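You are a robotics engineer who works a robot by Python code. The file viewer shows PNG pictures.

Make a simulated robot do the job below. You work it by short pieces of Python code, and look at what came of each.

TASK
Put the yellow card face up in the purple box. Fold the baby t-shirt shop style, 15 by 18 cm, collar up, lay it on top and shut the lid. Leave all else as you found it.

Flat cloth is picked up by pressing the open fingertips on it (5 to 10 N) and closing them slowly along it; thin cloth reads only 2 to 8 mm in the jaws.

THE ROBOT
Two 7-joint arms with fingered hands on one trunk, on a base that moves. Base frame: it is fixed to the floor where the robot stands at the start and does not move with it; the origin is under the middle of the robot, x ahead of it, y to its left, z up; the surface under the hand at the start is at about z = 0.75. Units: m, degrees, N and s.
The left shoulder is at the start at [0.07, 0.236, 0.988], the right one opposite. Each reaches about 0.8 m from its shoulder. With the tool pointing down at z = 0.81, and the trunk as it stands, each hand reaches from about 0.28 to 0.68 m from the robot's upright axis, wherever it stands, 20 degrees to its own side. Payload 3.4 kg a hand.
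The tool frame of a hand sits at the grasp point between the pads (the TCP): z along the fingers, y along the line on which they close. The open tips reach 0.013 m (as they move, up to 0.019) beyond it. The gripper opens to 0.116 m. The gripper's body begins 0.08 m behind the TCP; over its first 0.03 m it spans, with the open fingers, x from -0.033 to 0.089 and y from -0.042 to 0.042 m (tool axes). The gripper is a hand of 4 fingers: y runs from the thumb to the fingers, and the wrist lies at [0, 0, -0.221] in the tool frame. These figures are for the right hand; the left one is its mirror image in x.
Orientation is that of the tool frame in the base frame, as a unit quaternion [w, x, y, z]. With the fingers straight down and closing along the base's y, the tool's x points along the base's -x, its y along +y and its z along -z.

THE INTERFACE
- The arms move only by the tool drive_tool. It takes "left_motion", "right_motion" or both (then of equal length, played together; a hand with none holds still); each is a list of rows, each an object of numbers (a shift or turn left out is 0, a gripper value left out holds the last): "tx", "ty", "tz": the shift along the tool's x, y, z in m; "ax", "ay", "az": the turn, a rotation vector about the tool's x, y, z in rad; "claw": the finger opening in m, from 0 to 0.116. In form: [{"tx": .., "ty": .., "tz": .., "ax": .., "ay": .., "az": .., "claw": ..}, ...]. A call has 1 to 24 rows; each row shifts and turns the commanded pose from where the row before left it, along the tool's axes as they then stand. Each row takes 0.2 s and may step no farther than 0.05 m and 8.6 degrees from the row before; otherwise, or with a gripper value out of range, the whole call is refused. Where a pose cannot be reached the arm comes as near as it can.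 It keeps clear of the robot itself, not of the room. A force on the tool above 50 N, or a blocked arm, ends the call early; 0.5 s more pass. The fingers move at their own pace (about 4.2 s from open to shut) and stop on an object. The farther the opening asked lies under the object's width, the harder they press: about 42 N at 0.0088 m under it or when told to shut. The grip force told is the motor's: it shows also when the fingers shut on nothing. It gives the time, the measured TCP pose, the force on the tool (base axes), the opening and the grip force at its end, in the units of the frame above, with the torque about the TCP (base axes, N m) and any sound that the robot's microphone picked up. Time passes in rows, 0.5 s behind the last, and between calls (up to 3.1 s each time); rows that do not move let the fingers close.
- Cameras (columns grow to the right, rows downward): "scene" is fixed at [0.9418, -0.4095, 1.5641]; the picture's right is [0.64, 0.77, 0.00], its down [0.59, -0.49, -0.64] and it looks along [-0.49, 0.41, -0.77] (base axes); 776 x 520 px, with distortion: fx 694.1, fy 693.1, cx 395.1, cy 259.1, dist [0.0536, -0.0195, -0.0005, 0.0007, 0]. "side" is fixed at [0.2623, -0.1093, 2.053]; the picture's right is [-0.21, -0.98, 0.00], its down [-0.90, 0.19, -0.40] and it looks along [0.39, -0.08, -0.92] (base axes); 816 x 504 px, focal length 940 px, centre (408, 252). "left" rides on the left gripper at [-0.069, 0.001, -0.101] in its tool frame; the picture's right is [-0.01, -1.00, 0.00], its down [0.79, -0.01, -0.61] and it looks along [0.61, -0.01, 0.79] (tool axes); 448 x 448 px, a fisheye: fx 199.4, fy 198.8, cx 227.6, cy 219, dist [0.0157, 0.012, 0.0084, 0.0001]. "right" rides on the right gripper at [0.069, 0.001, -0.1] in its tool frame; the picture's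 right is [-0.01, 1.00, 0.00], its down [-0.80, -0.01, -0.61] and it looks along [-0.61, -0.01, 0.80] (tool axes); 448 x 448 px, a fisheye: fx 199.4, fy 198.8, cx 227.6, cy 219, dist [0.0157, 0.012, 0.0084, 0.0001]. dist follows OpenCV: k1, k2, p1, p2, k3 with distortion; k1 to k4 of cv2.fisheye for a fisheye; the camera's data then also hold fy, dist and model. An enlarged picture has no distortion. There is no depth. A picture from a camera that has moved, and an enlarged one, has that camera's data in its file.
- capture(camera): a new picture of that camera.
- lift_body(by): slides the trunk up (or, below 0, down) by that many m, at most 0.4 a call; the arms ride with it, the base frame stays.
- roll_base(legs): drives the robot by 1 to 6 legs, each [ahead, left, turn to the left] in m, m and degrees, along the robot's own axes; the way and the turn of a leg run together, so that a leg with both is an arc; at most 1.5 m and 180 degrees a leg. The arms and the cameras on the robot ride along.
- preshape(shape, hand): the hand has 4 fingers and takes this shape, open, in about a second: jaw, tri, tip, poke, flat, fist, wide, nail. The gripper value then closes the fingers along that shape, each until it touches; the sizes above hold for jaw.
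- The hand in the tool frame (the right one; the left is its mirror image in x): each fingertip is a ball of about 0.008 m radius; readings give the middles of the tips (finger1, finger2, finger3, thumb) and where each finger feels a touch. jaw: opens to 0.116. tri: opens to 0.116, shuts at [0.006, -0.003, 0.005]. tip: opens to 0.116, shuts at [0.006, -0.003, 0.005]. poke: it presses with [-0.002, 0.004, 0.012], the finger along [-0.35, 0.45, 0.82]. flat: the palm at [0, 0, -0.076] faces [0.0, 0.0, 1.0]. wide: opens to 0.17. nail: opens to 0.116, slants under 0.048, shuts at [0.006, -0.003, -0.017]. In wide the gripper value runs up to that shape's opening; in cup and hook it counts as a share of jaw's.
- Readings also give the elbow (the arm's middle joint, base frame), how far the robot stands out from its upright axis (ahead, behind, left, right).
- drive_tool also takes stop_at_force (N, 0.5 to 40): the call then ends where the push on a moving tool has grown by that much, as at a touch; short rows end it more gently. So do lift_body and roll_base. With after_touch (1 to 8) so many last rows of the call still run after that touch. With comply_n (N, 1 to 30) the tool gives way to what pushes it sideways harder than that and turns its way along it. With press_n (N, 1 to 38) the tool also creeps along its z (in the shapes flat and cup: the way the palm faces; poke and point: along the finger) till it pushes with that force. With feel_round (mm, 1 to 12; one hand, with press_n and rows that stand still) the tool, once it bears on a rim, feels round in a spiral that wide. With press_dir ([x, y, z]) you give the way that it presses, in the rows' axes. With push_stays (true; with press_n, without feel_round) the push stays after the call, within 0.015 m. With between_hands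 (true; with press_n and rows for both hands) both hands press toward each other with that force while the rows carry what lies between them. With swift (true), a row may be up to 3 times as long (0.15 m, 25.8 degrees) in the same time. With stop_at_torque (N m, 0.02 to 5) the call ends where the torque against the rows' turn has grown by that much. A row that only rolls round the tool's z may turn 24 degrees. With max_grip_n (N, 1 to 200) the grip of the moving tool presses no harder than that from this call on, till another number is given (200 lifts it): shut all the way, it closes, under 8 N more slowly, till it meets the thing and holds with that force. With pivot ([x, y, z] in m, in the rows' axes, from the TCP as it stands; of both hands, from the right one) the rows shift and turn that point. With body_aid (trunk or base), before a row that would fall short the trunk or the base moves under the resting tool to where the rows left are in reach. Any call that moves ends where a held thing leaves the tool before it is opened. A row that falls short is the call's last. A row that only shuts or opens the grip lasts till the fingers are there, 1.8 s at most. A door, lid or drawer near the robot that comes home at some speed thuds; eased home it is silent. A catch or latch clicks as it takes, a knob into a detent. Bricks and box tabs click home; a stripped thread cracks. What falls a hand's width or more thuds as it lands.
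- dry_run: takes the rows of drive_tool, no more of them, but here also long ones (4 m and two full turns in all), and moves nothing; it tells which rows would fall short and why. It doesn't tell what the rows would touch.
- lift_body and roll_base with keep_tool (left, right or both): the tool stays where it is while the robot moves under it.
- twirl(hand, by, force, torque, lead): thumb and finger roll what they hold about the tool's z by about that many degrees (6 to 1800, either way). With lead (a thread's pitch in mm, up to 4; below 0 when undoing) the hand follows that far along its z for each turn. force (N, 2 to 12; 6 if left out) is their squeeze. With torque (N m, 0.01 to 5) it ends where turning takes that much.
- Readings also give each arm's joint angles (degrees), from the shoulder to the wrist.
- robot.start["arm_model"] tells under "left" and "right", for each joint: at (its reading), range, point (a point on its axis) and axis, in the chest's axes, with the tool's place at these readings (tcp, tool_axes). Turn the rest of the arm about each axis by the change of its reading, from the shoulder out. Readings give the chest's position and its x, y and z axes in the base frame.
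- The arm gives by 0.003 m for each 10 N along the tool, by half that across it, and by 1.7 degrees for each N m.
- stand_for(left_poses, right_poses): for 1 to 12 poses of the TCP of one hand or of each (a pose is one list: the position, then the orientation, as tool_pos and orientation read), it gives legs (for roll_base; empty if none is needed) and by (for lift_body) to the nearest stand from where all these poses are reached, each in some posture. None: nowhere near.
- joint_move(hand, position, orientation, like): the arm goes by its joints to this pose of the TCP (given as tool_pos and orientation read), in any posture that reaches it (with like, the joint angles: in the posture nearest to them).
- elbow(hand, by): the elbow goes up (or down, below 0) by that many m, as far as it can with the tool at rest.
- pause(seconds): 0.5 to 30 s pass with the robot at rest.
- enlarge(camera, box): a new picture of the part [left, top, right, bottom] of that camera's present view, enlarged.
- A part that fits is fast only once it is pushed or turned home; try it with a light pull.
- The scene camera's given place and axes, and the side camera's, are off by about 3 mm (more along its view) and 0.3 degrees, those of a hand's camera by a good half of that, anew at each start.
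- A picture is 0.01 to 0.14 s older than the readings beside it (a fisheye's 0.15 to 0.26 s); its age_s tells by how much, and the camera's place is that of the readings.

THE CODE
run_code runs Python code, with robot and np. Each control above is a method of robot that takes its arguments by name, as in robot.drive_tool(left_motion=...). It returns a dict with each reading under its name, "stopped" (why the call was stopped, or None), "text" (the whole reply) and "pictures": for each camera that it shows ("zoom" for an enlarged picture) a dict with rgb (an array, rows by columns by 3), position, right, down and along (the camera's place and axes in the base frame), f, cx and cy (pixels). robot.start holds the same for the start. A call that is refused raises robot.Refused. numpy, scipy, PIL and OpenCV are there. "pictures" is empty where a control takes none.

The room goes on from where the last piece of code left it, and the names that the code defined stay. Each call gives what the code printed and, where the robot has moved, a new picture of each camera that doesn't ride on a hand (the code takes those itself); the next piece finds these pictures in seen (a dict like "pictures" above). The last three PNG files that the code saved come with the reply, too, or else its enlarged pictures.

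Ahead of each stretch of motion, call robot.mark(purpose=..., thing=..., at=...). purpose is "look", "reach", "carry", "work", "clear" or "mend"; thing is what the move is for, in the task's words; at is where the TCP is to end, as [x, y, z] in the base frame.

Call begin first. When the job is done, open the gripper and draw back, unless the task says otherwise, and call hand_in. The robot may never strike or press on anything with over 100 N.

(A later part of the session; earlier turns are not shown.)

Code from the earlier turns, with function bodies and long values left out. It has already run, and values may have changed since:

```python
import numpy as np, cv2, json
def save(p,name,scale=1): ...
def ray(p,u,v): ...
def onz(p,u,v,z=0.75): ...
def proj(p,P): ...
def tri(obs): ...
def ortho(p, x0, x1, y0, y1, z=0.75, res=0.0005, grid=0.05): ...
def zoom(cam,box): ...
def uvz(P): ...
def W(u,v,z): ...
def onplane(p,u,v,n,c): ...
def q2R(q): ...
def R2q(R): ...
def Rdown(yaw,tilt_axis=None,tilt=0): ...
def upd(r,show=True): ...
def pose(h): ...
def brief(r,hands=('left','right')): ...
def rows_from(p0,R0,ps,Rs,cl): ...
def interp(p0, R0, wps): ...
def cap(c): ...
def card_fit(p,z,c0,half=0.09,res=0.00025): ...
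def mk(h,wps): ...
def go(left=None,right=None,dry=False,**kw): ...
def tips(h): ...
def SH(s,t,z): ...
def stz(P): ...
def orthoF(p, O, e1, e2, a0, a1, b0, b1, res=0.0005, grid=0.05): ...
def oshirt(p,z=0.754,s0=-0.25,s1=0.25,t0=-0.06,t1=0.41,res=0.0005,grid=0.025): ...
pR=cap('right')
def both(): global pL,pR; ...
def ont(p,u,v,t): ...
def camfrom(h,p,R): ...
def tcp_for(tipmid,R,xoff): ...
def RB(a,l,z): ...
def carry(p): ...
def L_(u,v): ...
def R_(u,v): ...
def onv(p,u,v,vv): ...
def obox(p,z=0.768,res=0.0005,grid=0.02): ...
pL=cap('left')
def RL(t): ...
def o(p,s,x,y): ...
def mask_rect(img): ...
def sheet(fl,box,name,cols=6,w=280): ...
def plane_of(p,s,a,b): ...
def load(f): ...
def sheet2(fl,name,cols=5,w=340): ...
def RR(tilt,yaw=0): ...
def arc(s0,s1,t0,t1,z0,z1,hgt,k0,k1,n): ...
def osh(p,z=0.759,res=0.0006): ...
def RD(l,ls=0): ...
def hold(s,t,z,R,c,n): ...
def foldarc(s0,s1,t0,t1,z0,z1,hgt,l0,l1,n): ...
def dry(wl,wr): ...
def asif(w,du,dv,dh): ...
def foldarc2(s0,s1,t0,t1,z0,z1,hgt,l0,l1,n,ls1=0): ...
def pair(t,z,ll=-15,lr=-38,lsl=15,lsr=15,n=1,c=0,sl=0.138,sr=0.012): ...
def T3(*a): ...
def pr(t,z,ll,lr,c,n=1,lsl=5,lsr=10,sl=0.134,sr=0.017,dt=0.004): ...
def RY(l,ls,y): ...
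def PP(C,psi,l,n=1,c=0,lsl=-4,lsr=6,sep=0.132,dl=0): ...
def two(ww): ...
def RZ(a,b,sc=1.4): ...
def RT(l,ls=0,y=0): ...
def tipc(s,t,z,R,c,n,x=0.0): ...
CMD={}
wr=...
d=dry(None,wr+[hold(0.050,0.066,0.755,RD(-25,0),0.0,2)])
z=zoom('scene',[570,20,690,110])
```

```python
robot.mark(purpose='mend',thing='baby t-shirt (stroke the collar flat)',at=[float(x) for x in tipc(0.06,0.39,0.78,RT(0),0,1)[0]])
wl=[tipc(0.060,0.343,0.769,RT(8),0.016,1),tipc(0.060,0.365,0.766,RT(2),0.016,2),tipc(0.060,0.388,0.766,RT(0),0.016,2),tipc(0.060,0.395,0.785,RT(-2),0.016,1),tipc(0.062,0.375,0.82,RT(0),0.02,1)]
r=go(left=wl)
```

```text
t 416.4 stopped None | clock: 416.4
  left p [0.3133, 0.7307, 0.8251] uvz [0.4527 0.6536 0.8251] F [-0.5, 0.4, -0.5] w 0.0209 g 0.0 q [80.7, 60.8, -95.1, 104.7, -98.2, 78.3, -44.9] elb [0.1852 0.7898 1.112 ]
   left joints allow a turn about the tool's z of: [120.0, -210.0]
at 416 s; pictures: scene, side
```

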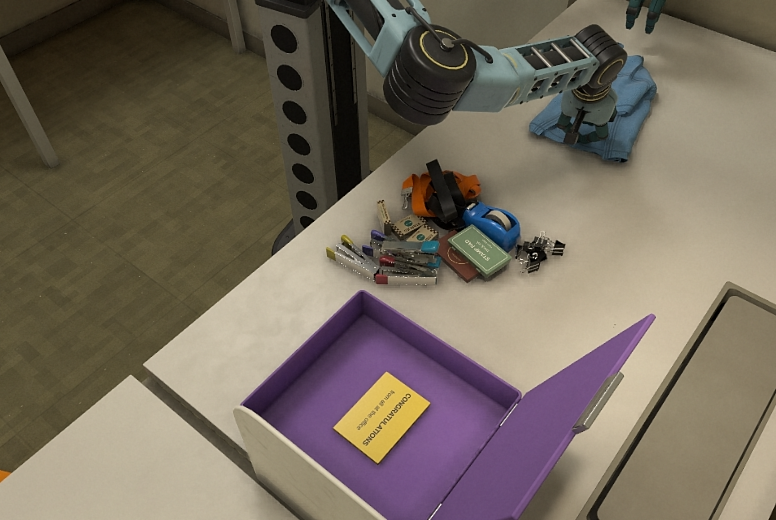

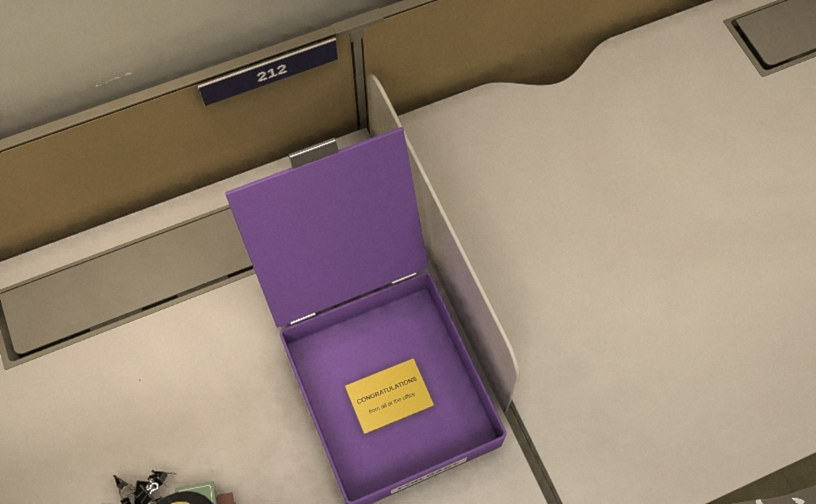

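```python
both(); z=zoom('scene',[560,20,700,130]); save(z,'z.png',1.2)
save(np.vstack([osh(pL,0.765),osh(z,0.765)]),'top.png',1.3)
```

```text
at 416 s; pictures: lr.png, z.png, top.png
```

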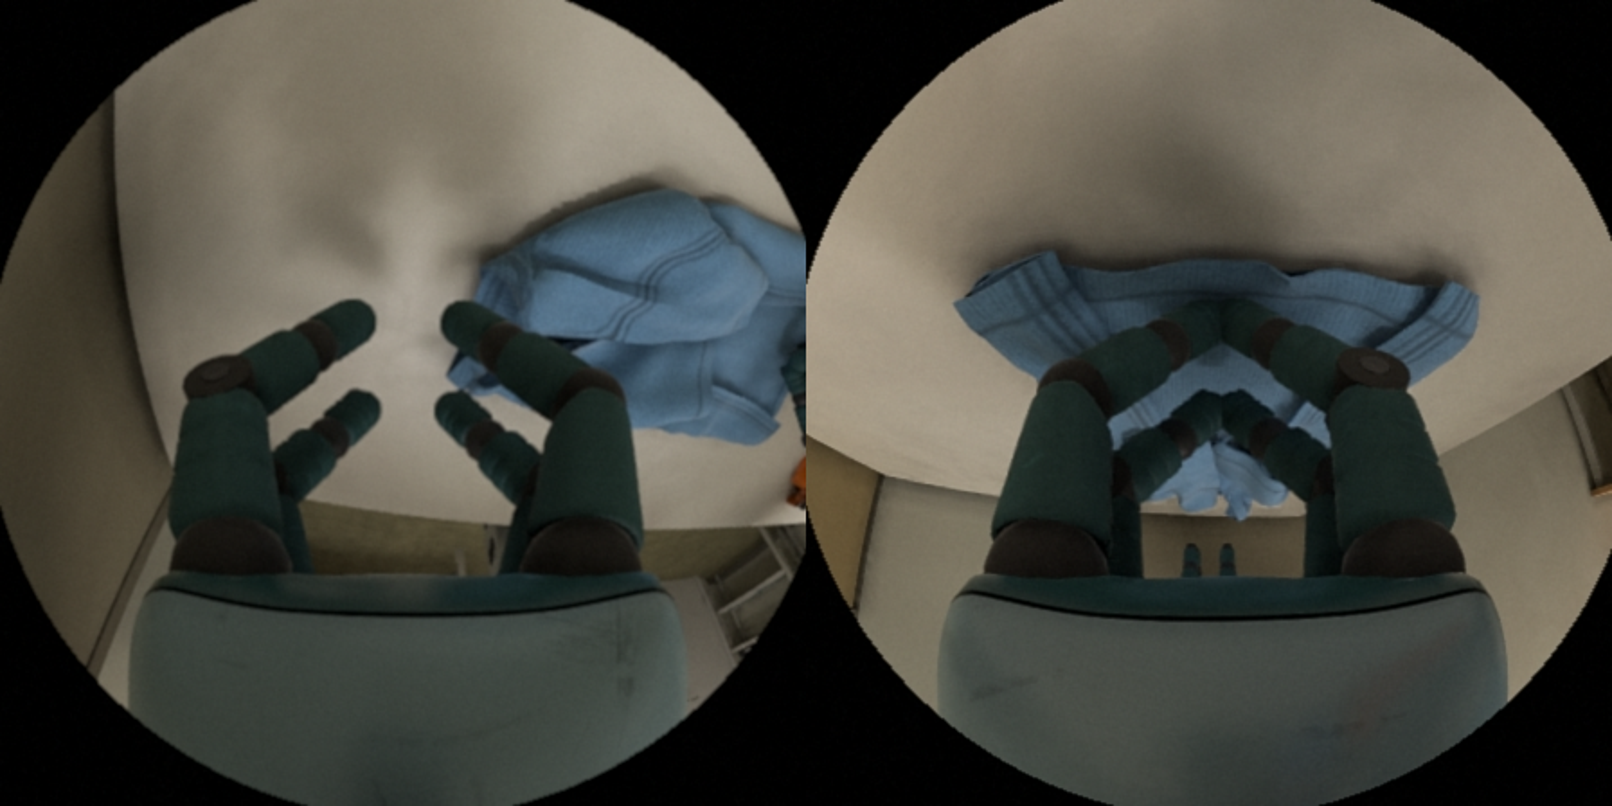

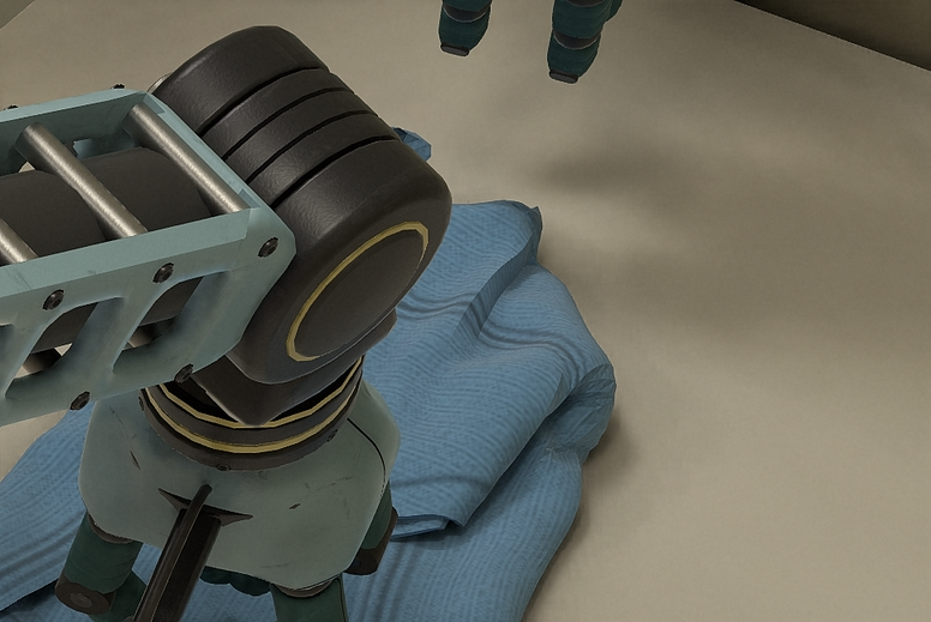

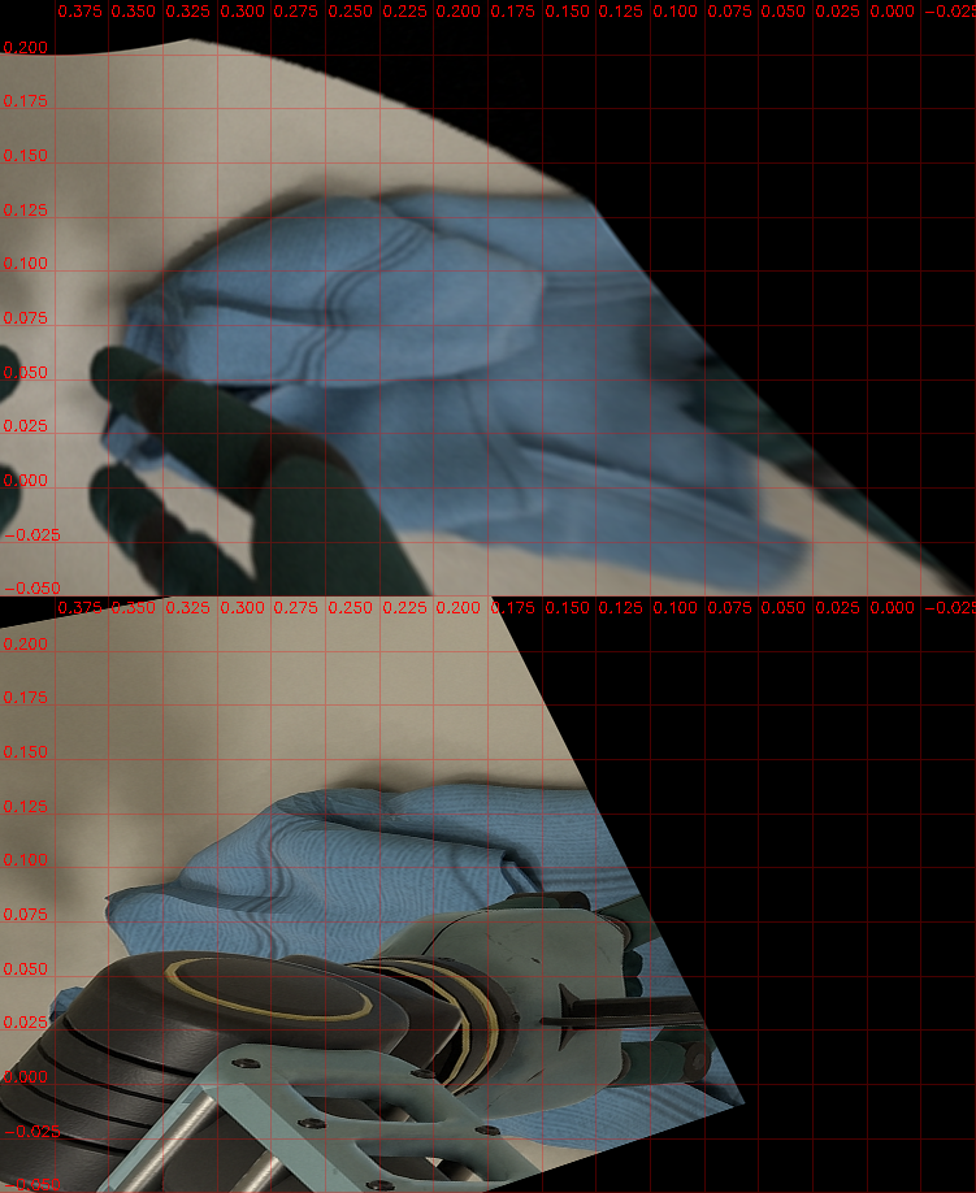

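```python
CMD['left']=None
wl=[tipc(0.085,0.175,0.815,RD(14,0),0.044,12,-0.019)]
d=dry(wl+[tipc(0.085,0.172,0.768,RD(14,0),0.044,2,-0.019)],None); print(d)
if d.startswith('every'):
    robot.mark(purpose='mend',thing='baby t-shirt (far sleeve)',at=[float(x) for x in wl[-1][0]])
    r=go(left=wl)
```

```text
every row is in reach
t 419.7 stopped None | clock: 419.7
  left p [0.4215, 0.5412, 0.8246] uvz [0.5209 0.4463 0.8246] F [-0.5, 0.6, -0.8] w 0.0443 g 0.1 q [76.4, 32.3, -90.0, 92.3, -94.6, 71.1, 59.5] elb [0.2887 0.7066 1.082 ]
   left joints allow a turn about the tool's z of: [230.0, -110.0]
at 420 s; pictures: scene, side
```

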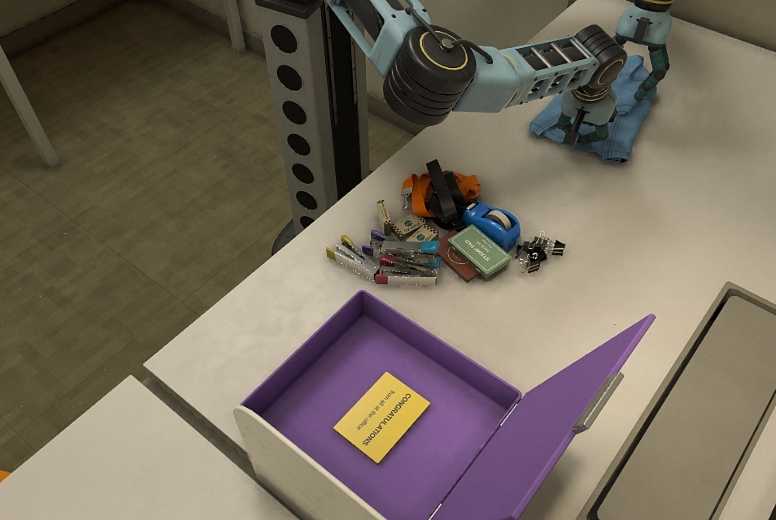

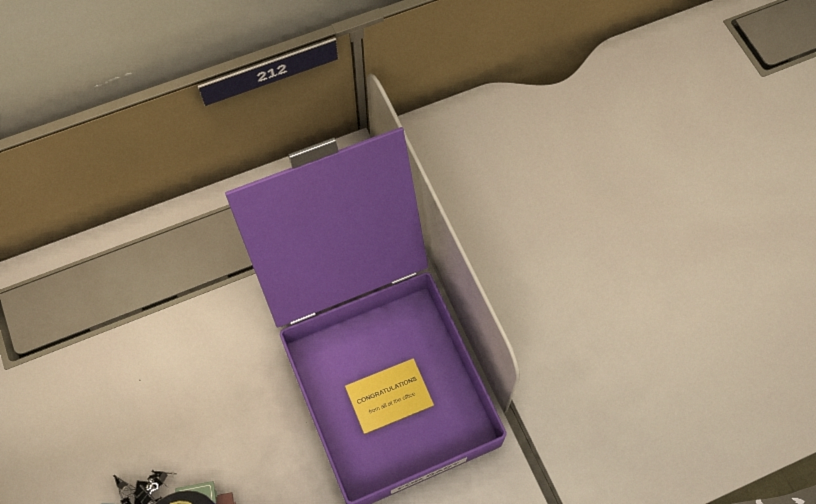

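```python
pL0=pL; z0=z; both(); z=zoom('scene',[560,20,700,130]); save(z,'z.png',1.2)
save(np.vstack([osh(pL,0.772),osh(z,0.772)]),'top.png',1.3)
print([stz(W(*t)) for t in tips('left')])
```

```text
[array([0.0556, 0.1743, 0.8147]), array([0.056 , 0.1373, 0.8242]), array([0.1157, 0.1374, 0.8248]), array([0.1151, 0.174 , 0.8153])]
at 420 s; pictures: lr.png, z.png, top.png
```

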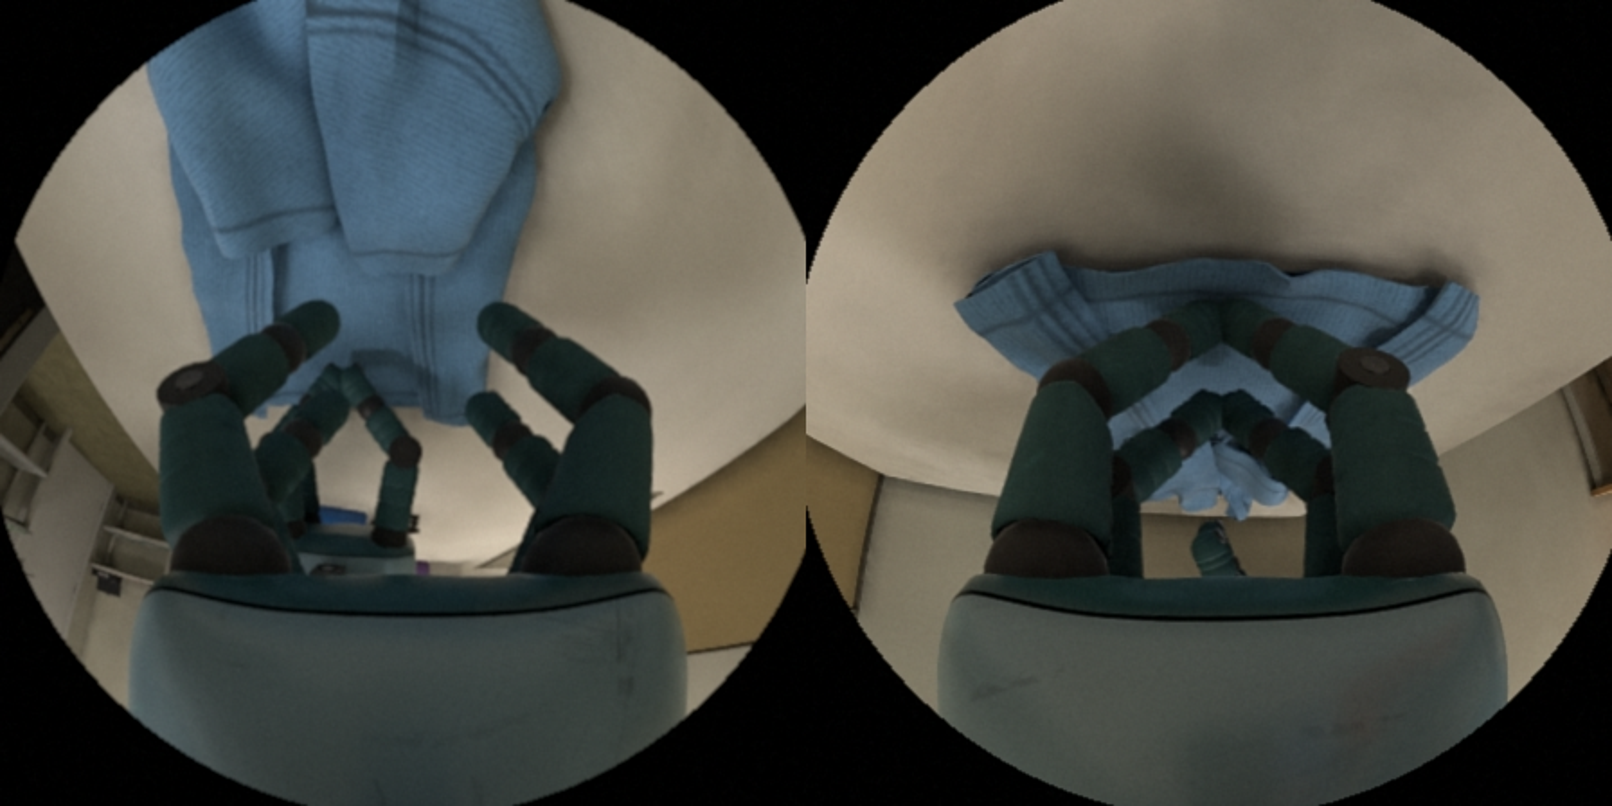

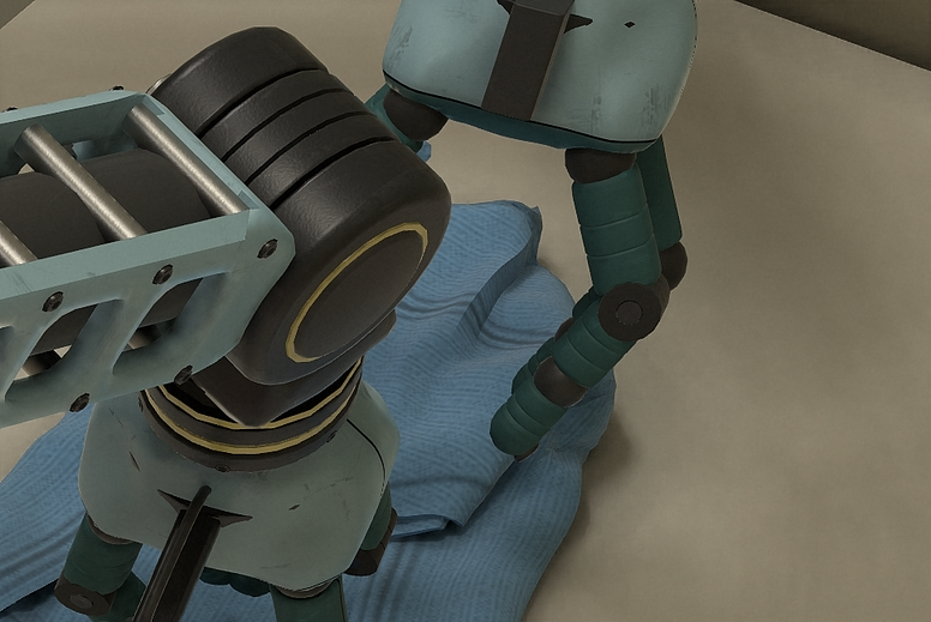

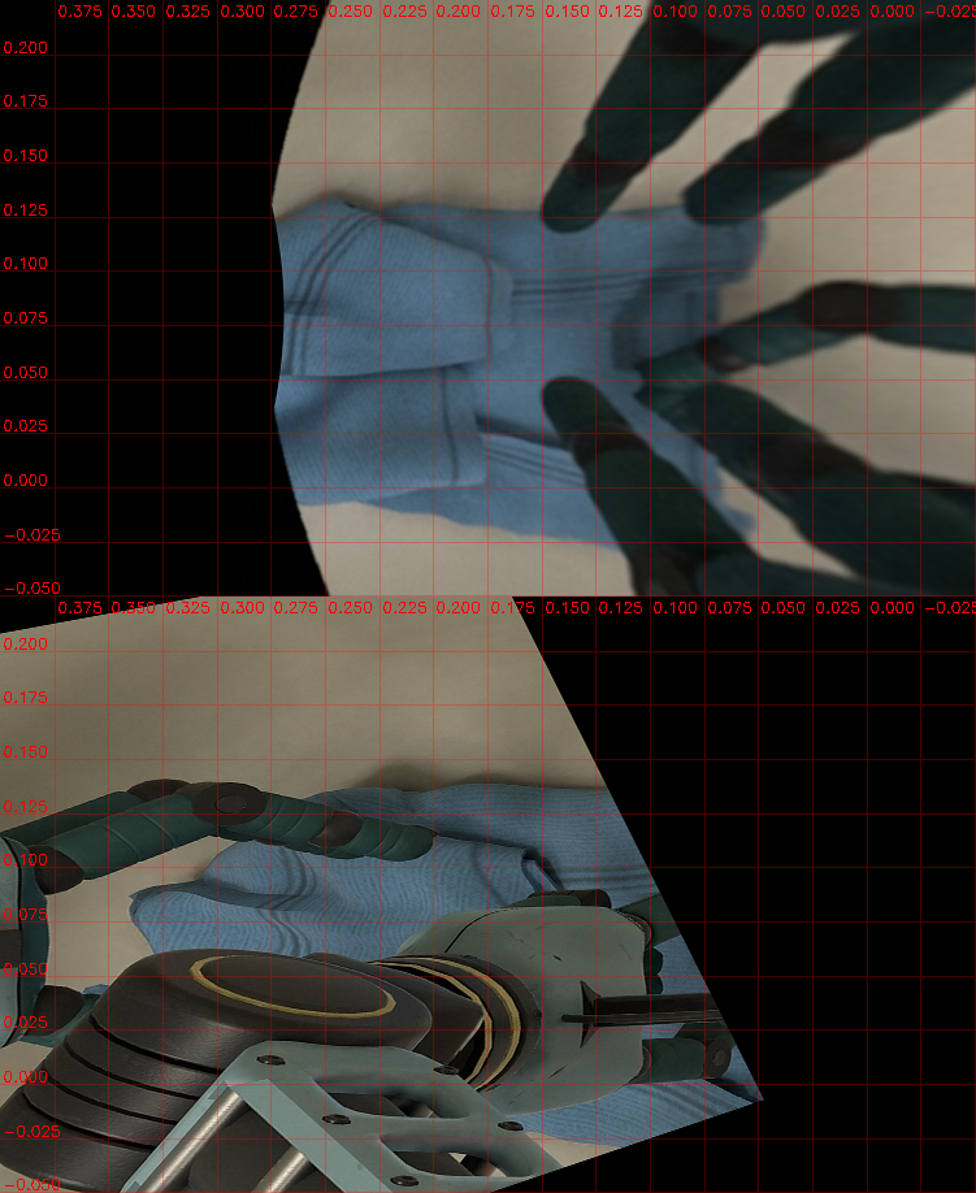

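```python
robot.mark(purpose='mend',thing='baby t-shirt (pinch the far cuff)',at=[float(x) for x in tipc(0.081,0.174,0.768,RD(14,3),0,1,-0.019)[0]])
R=RD(14,3)
r=go(left=[tipc(0.081,0.174,0.768,R,0.048,3,-0.019),tipc(0.081,0.174,0.768,R,0.0,1,-0.019),tipc(0.081,0.174,0.768,R,0.0,2,-0.019)],max_grip_n=14)
print([stz(W(*t)) for t in tips('left')])
```

```text
t 423.6 stopped None | clock: 423.6
  left p [0.4173, 0.5389, 0.7773] uvz [0.5164 0.4449 0.7773] F [-1.0, -0.1, -0.7] w 0.0 g 14.0 q [73.2, 32.2, -94.5, 92.6, -100.9, 63.7, 61.2] elb [0.2844 0.7055 1.067 ]
   left joints allow a turn about the tool's z of: [230.0, -110.0]
[array([0.0704, 0.1736, 0.7658]), array([0.0749, 0.1367, 0.7758]), array([0.0856, 0.1368, 0.7775]), array([0.0874, 0.1743, 0.767 ])]
at 424 s; pictures: scene, side
```

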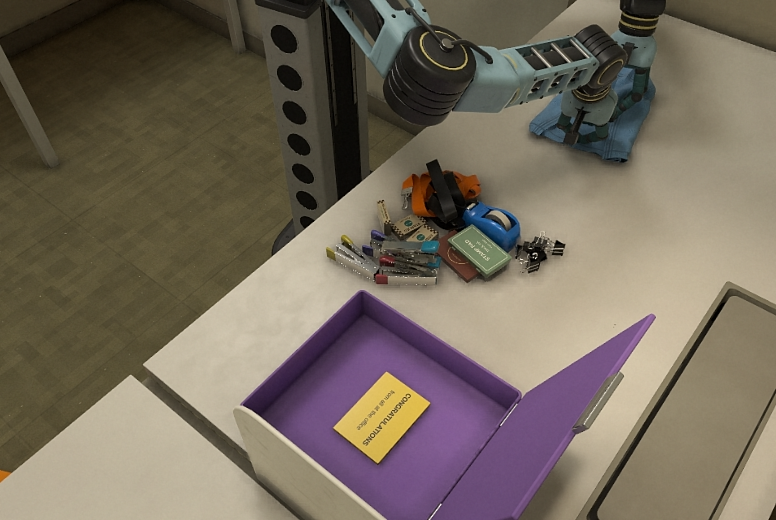

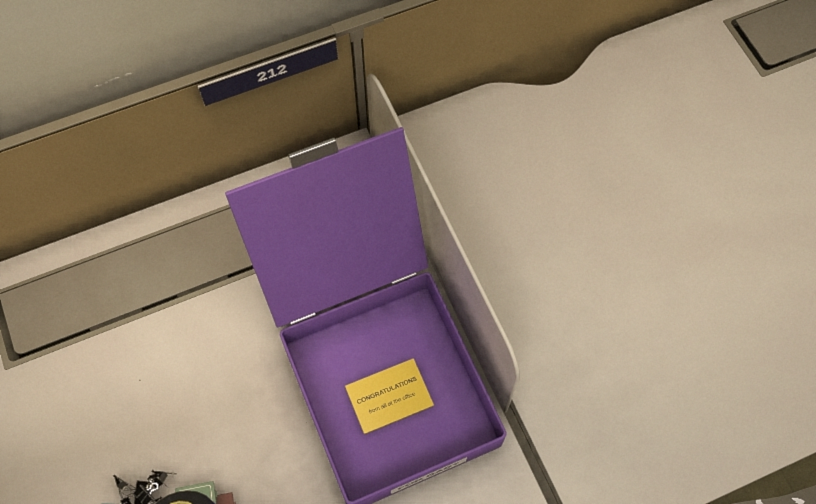

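```python
both()
```

```text
at 424 s; pictures: lr.png
```

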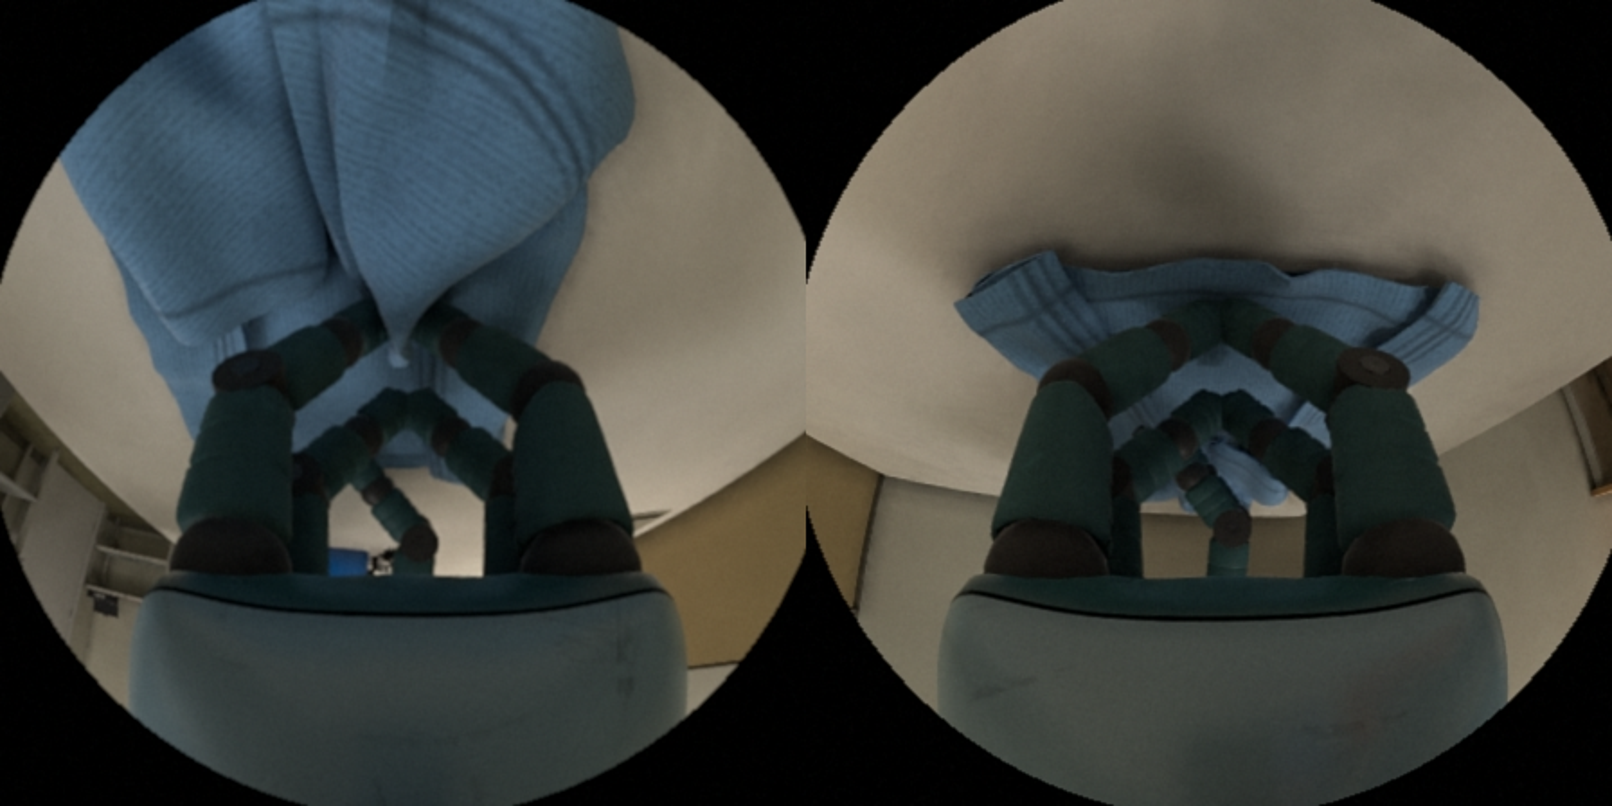

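```python
CMD['left']=None
wl=[tipc(0.086,0.182,0.80,RY(12,3,-4),0,1,-0.019),tipc(0.105,0.210,0.835,RY(6,3,-18),0,2,-0.019),tipc(0.145,0.255,0.852,RY(-2,3,-36),0,3,-0.019),tipc(0.185,0.290,0.835,RY(-10,3,-52),0,3,-0.019),tipc(0.208,0.300,0.80,RY(-16,3,-60),0,2,-0.019)]
d=dry(wl,None); print(d)
if d.startswith('every'):
    robot.mark(purpose='mend',thing='baby t-shirt (open the far sleeve)',at=[float(x) for x in wl[-1][0]])
    r=go(left=wl)
```

```text
every row is in reach
t 426.3 stopped None | clock: 426.3
  left p [0.4654, 0.7048, 0.7995] uvz [0.5966 0.5979 0.7995] F [-0.4, -1.5, -0.9] w 0.0 g 13.9 q [81.8, 33.3, -100.5, 79.6, -110.2, 68.5, -6.7] elb [0.2887 0.7117 1.1   ]
   left joints allow a turn about the tool's z of: [160.0, -200.0]
at 426 s; pictures: scene, side
```

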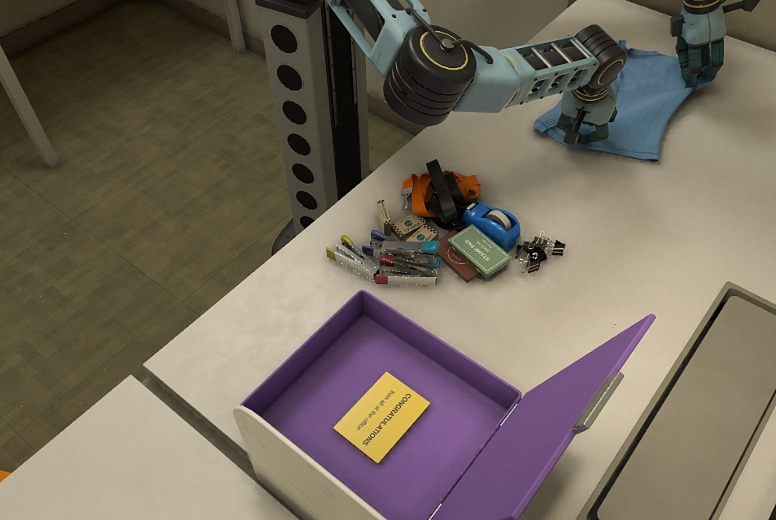

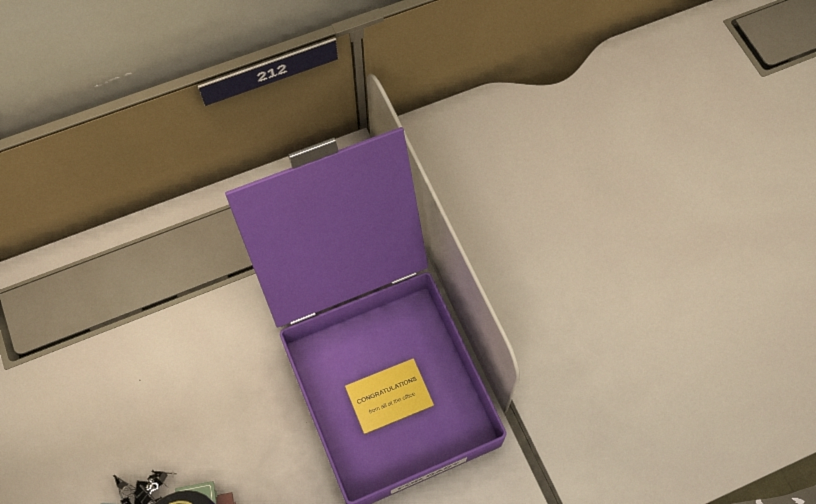

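```python
both(); z=zoom('scene',[560,10,730,140]); save(z,'z.png',1.2)
save(np.vstack([osh(pL,0.762),osh(z,0.762)]),'top.png',1.3)
```

```text
at 426 s; pictures: lr.png, z.png, top.png
```

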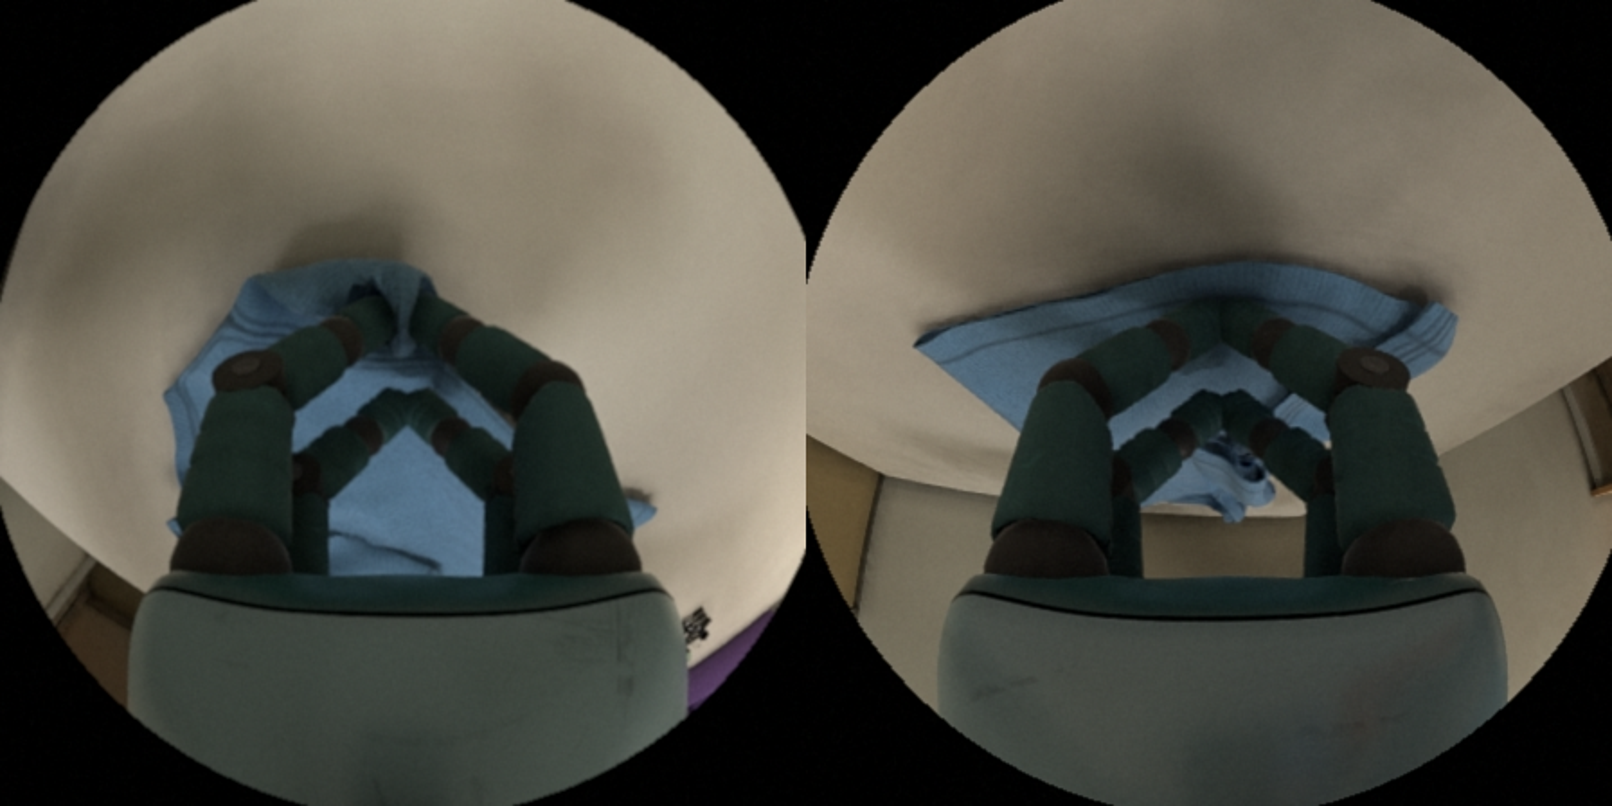

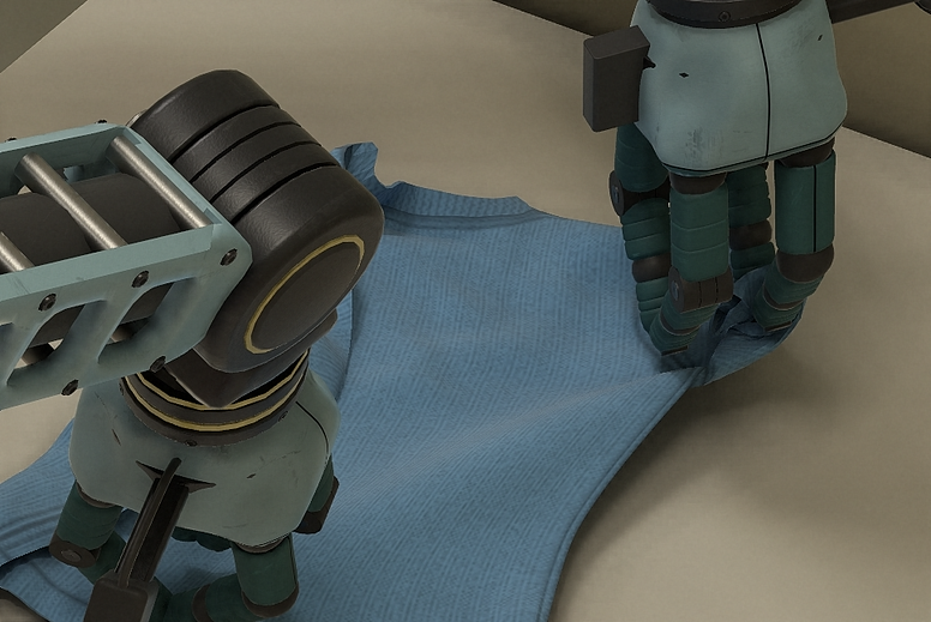

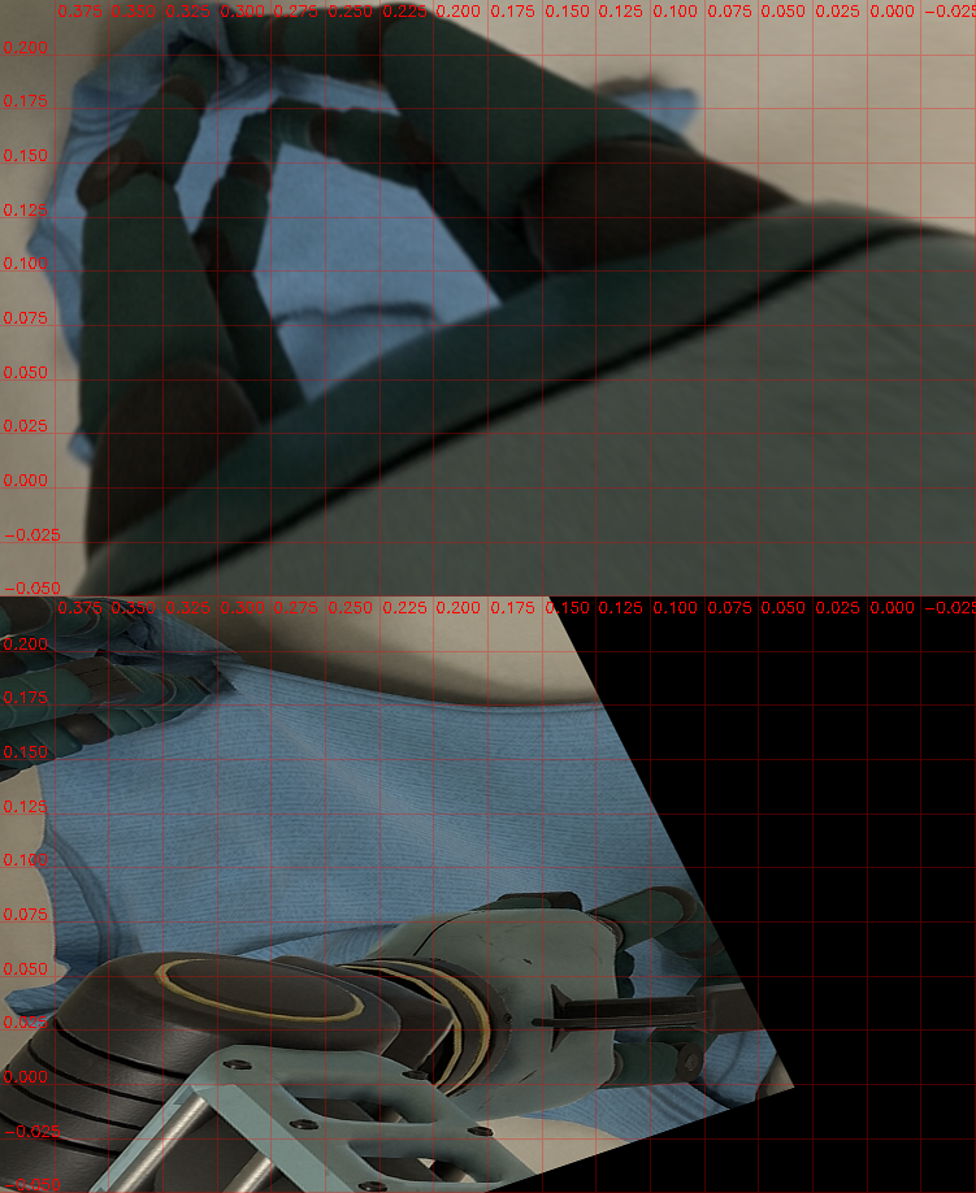

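```python
CMD['right']=None
wr=[hold(0.050,0.068,0.79,RD(-25,0),0.0,1),hold(0.040,0.20,0.825,RD(-22,0),0.046,6)]
d=dry(None,wr); print(d)
if d.startswith('every'):
    robot.mark(purpose='mend',thing='baby t-shirt (near sleeve)',at=[float(x) for x in wr[-1][0]])
    r=go(right=wr)
```

```text
every row is in reach
t 428.3 stopped None | clock: 428.3
  right p [0.3556, 0.577, 0.8363] uvz [0.4635 0.4945 0.8363] F [0.1, 0.8, 1.3] w 0.0464 g 0.0 q [76.7, 10.0, -91.7, 85.5, -96.8, 63.8, 74.1] elb [0.4412 0.1123 1.076 ]
   right joints allow a turn about the tool's z of: [100.0, -240.0]
at 428 s; pictures: scene, side
```

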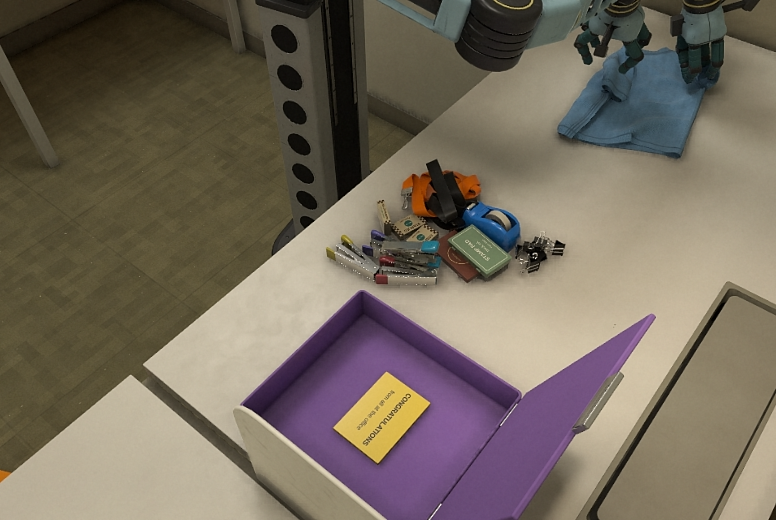

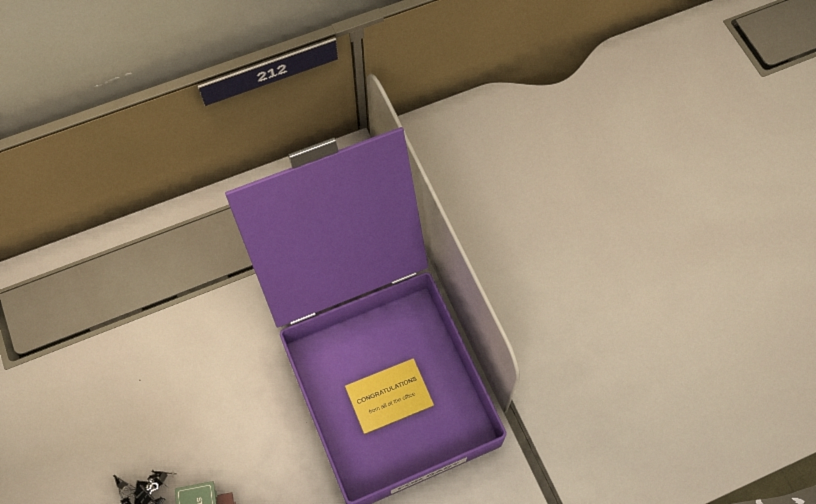

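```python
both(); z=zoom('scene',[510,10,750,190]); save(z,'z.png',1.3)
save(np.vstack([osh(pR,0.768),osh(z,0.76)]),'top.png',1.3)
print([stz(W(*t)) for t in tips('right')])
```

```text
[array([0.0083, 0.2009, 0.8253]), array([0.0078, 0.2353, 0.8401]), array([0.0702, 0.2359, 0.8389]), array([0.0701, 0.2021, 0.8253])]
at 428 s; pictures: lr.png, z.png, top.png
```

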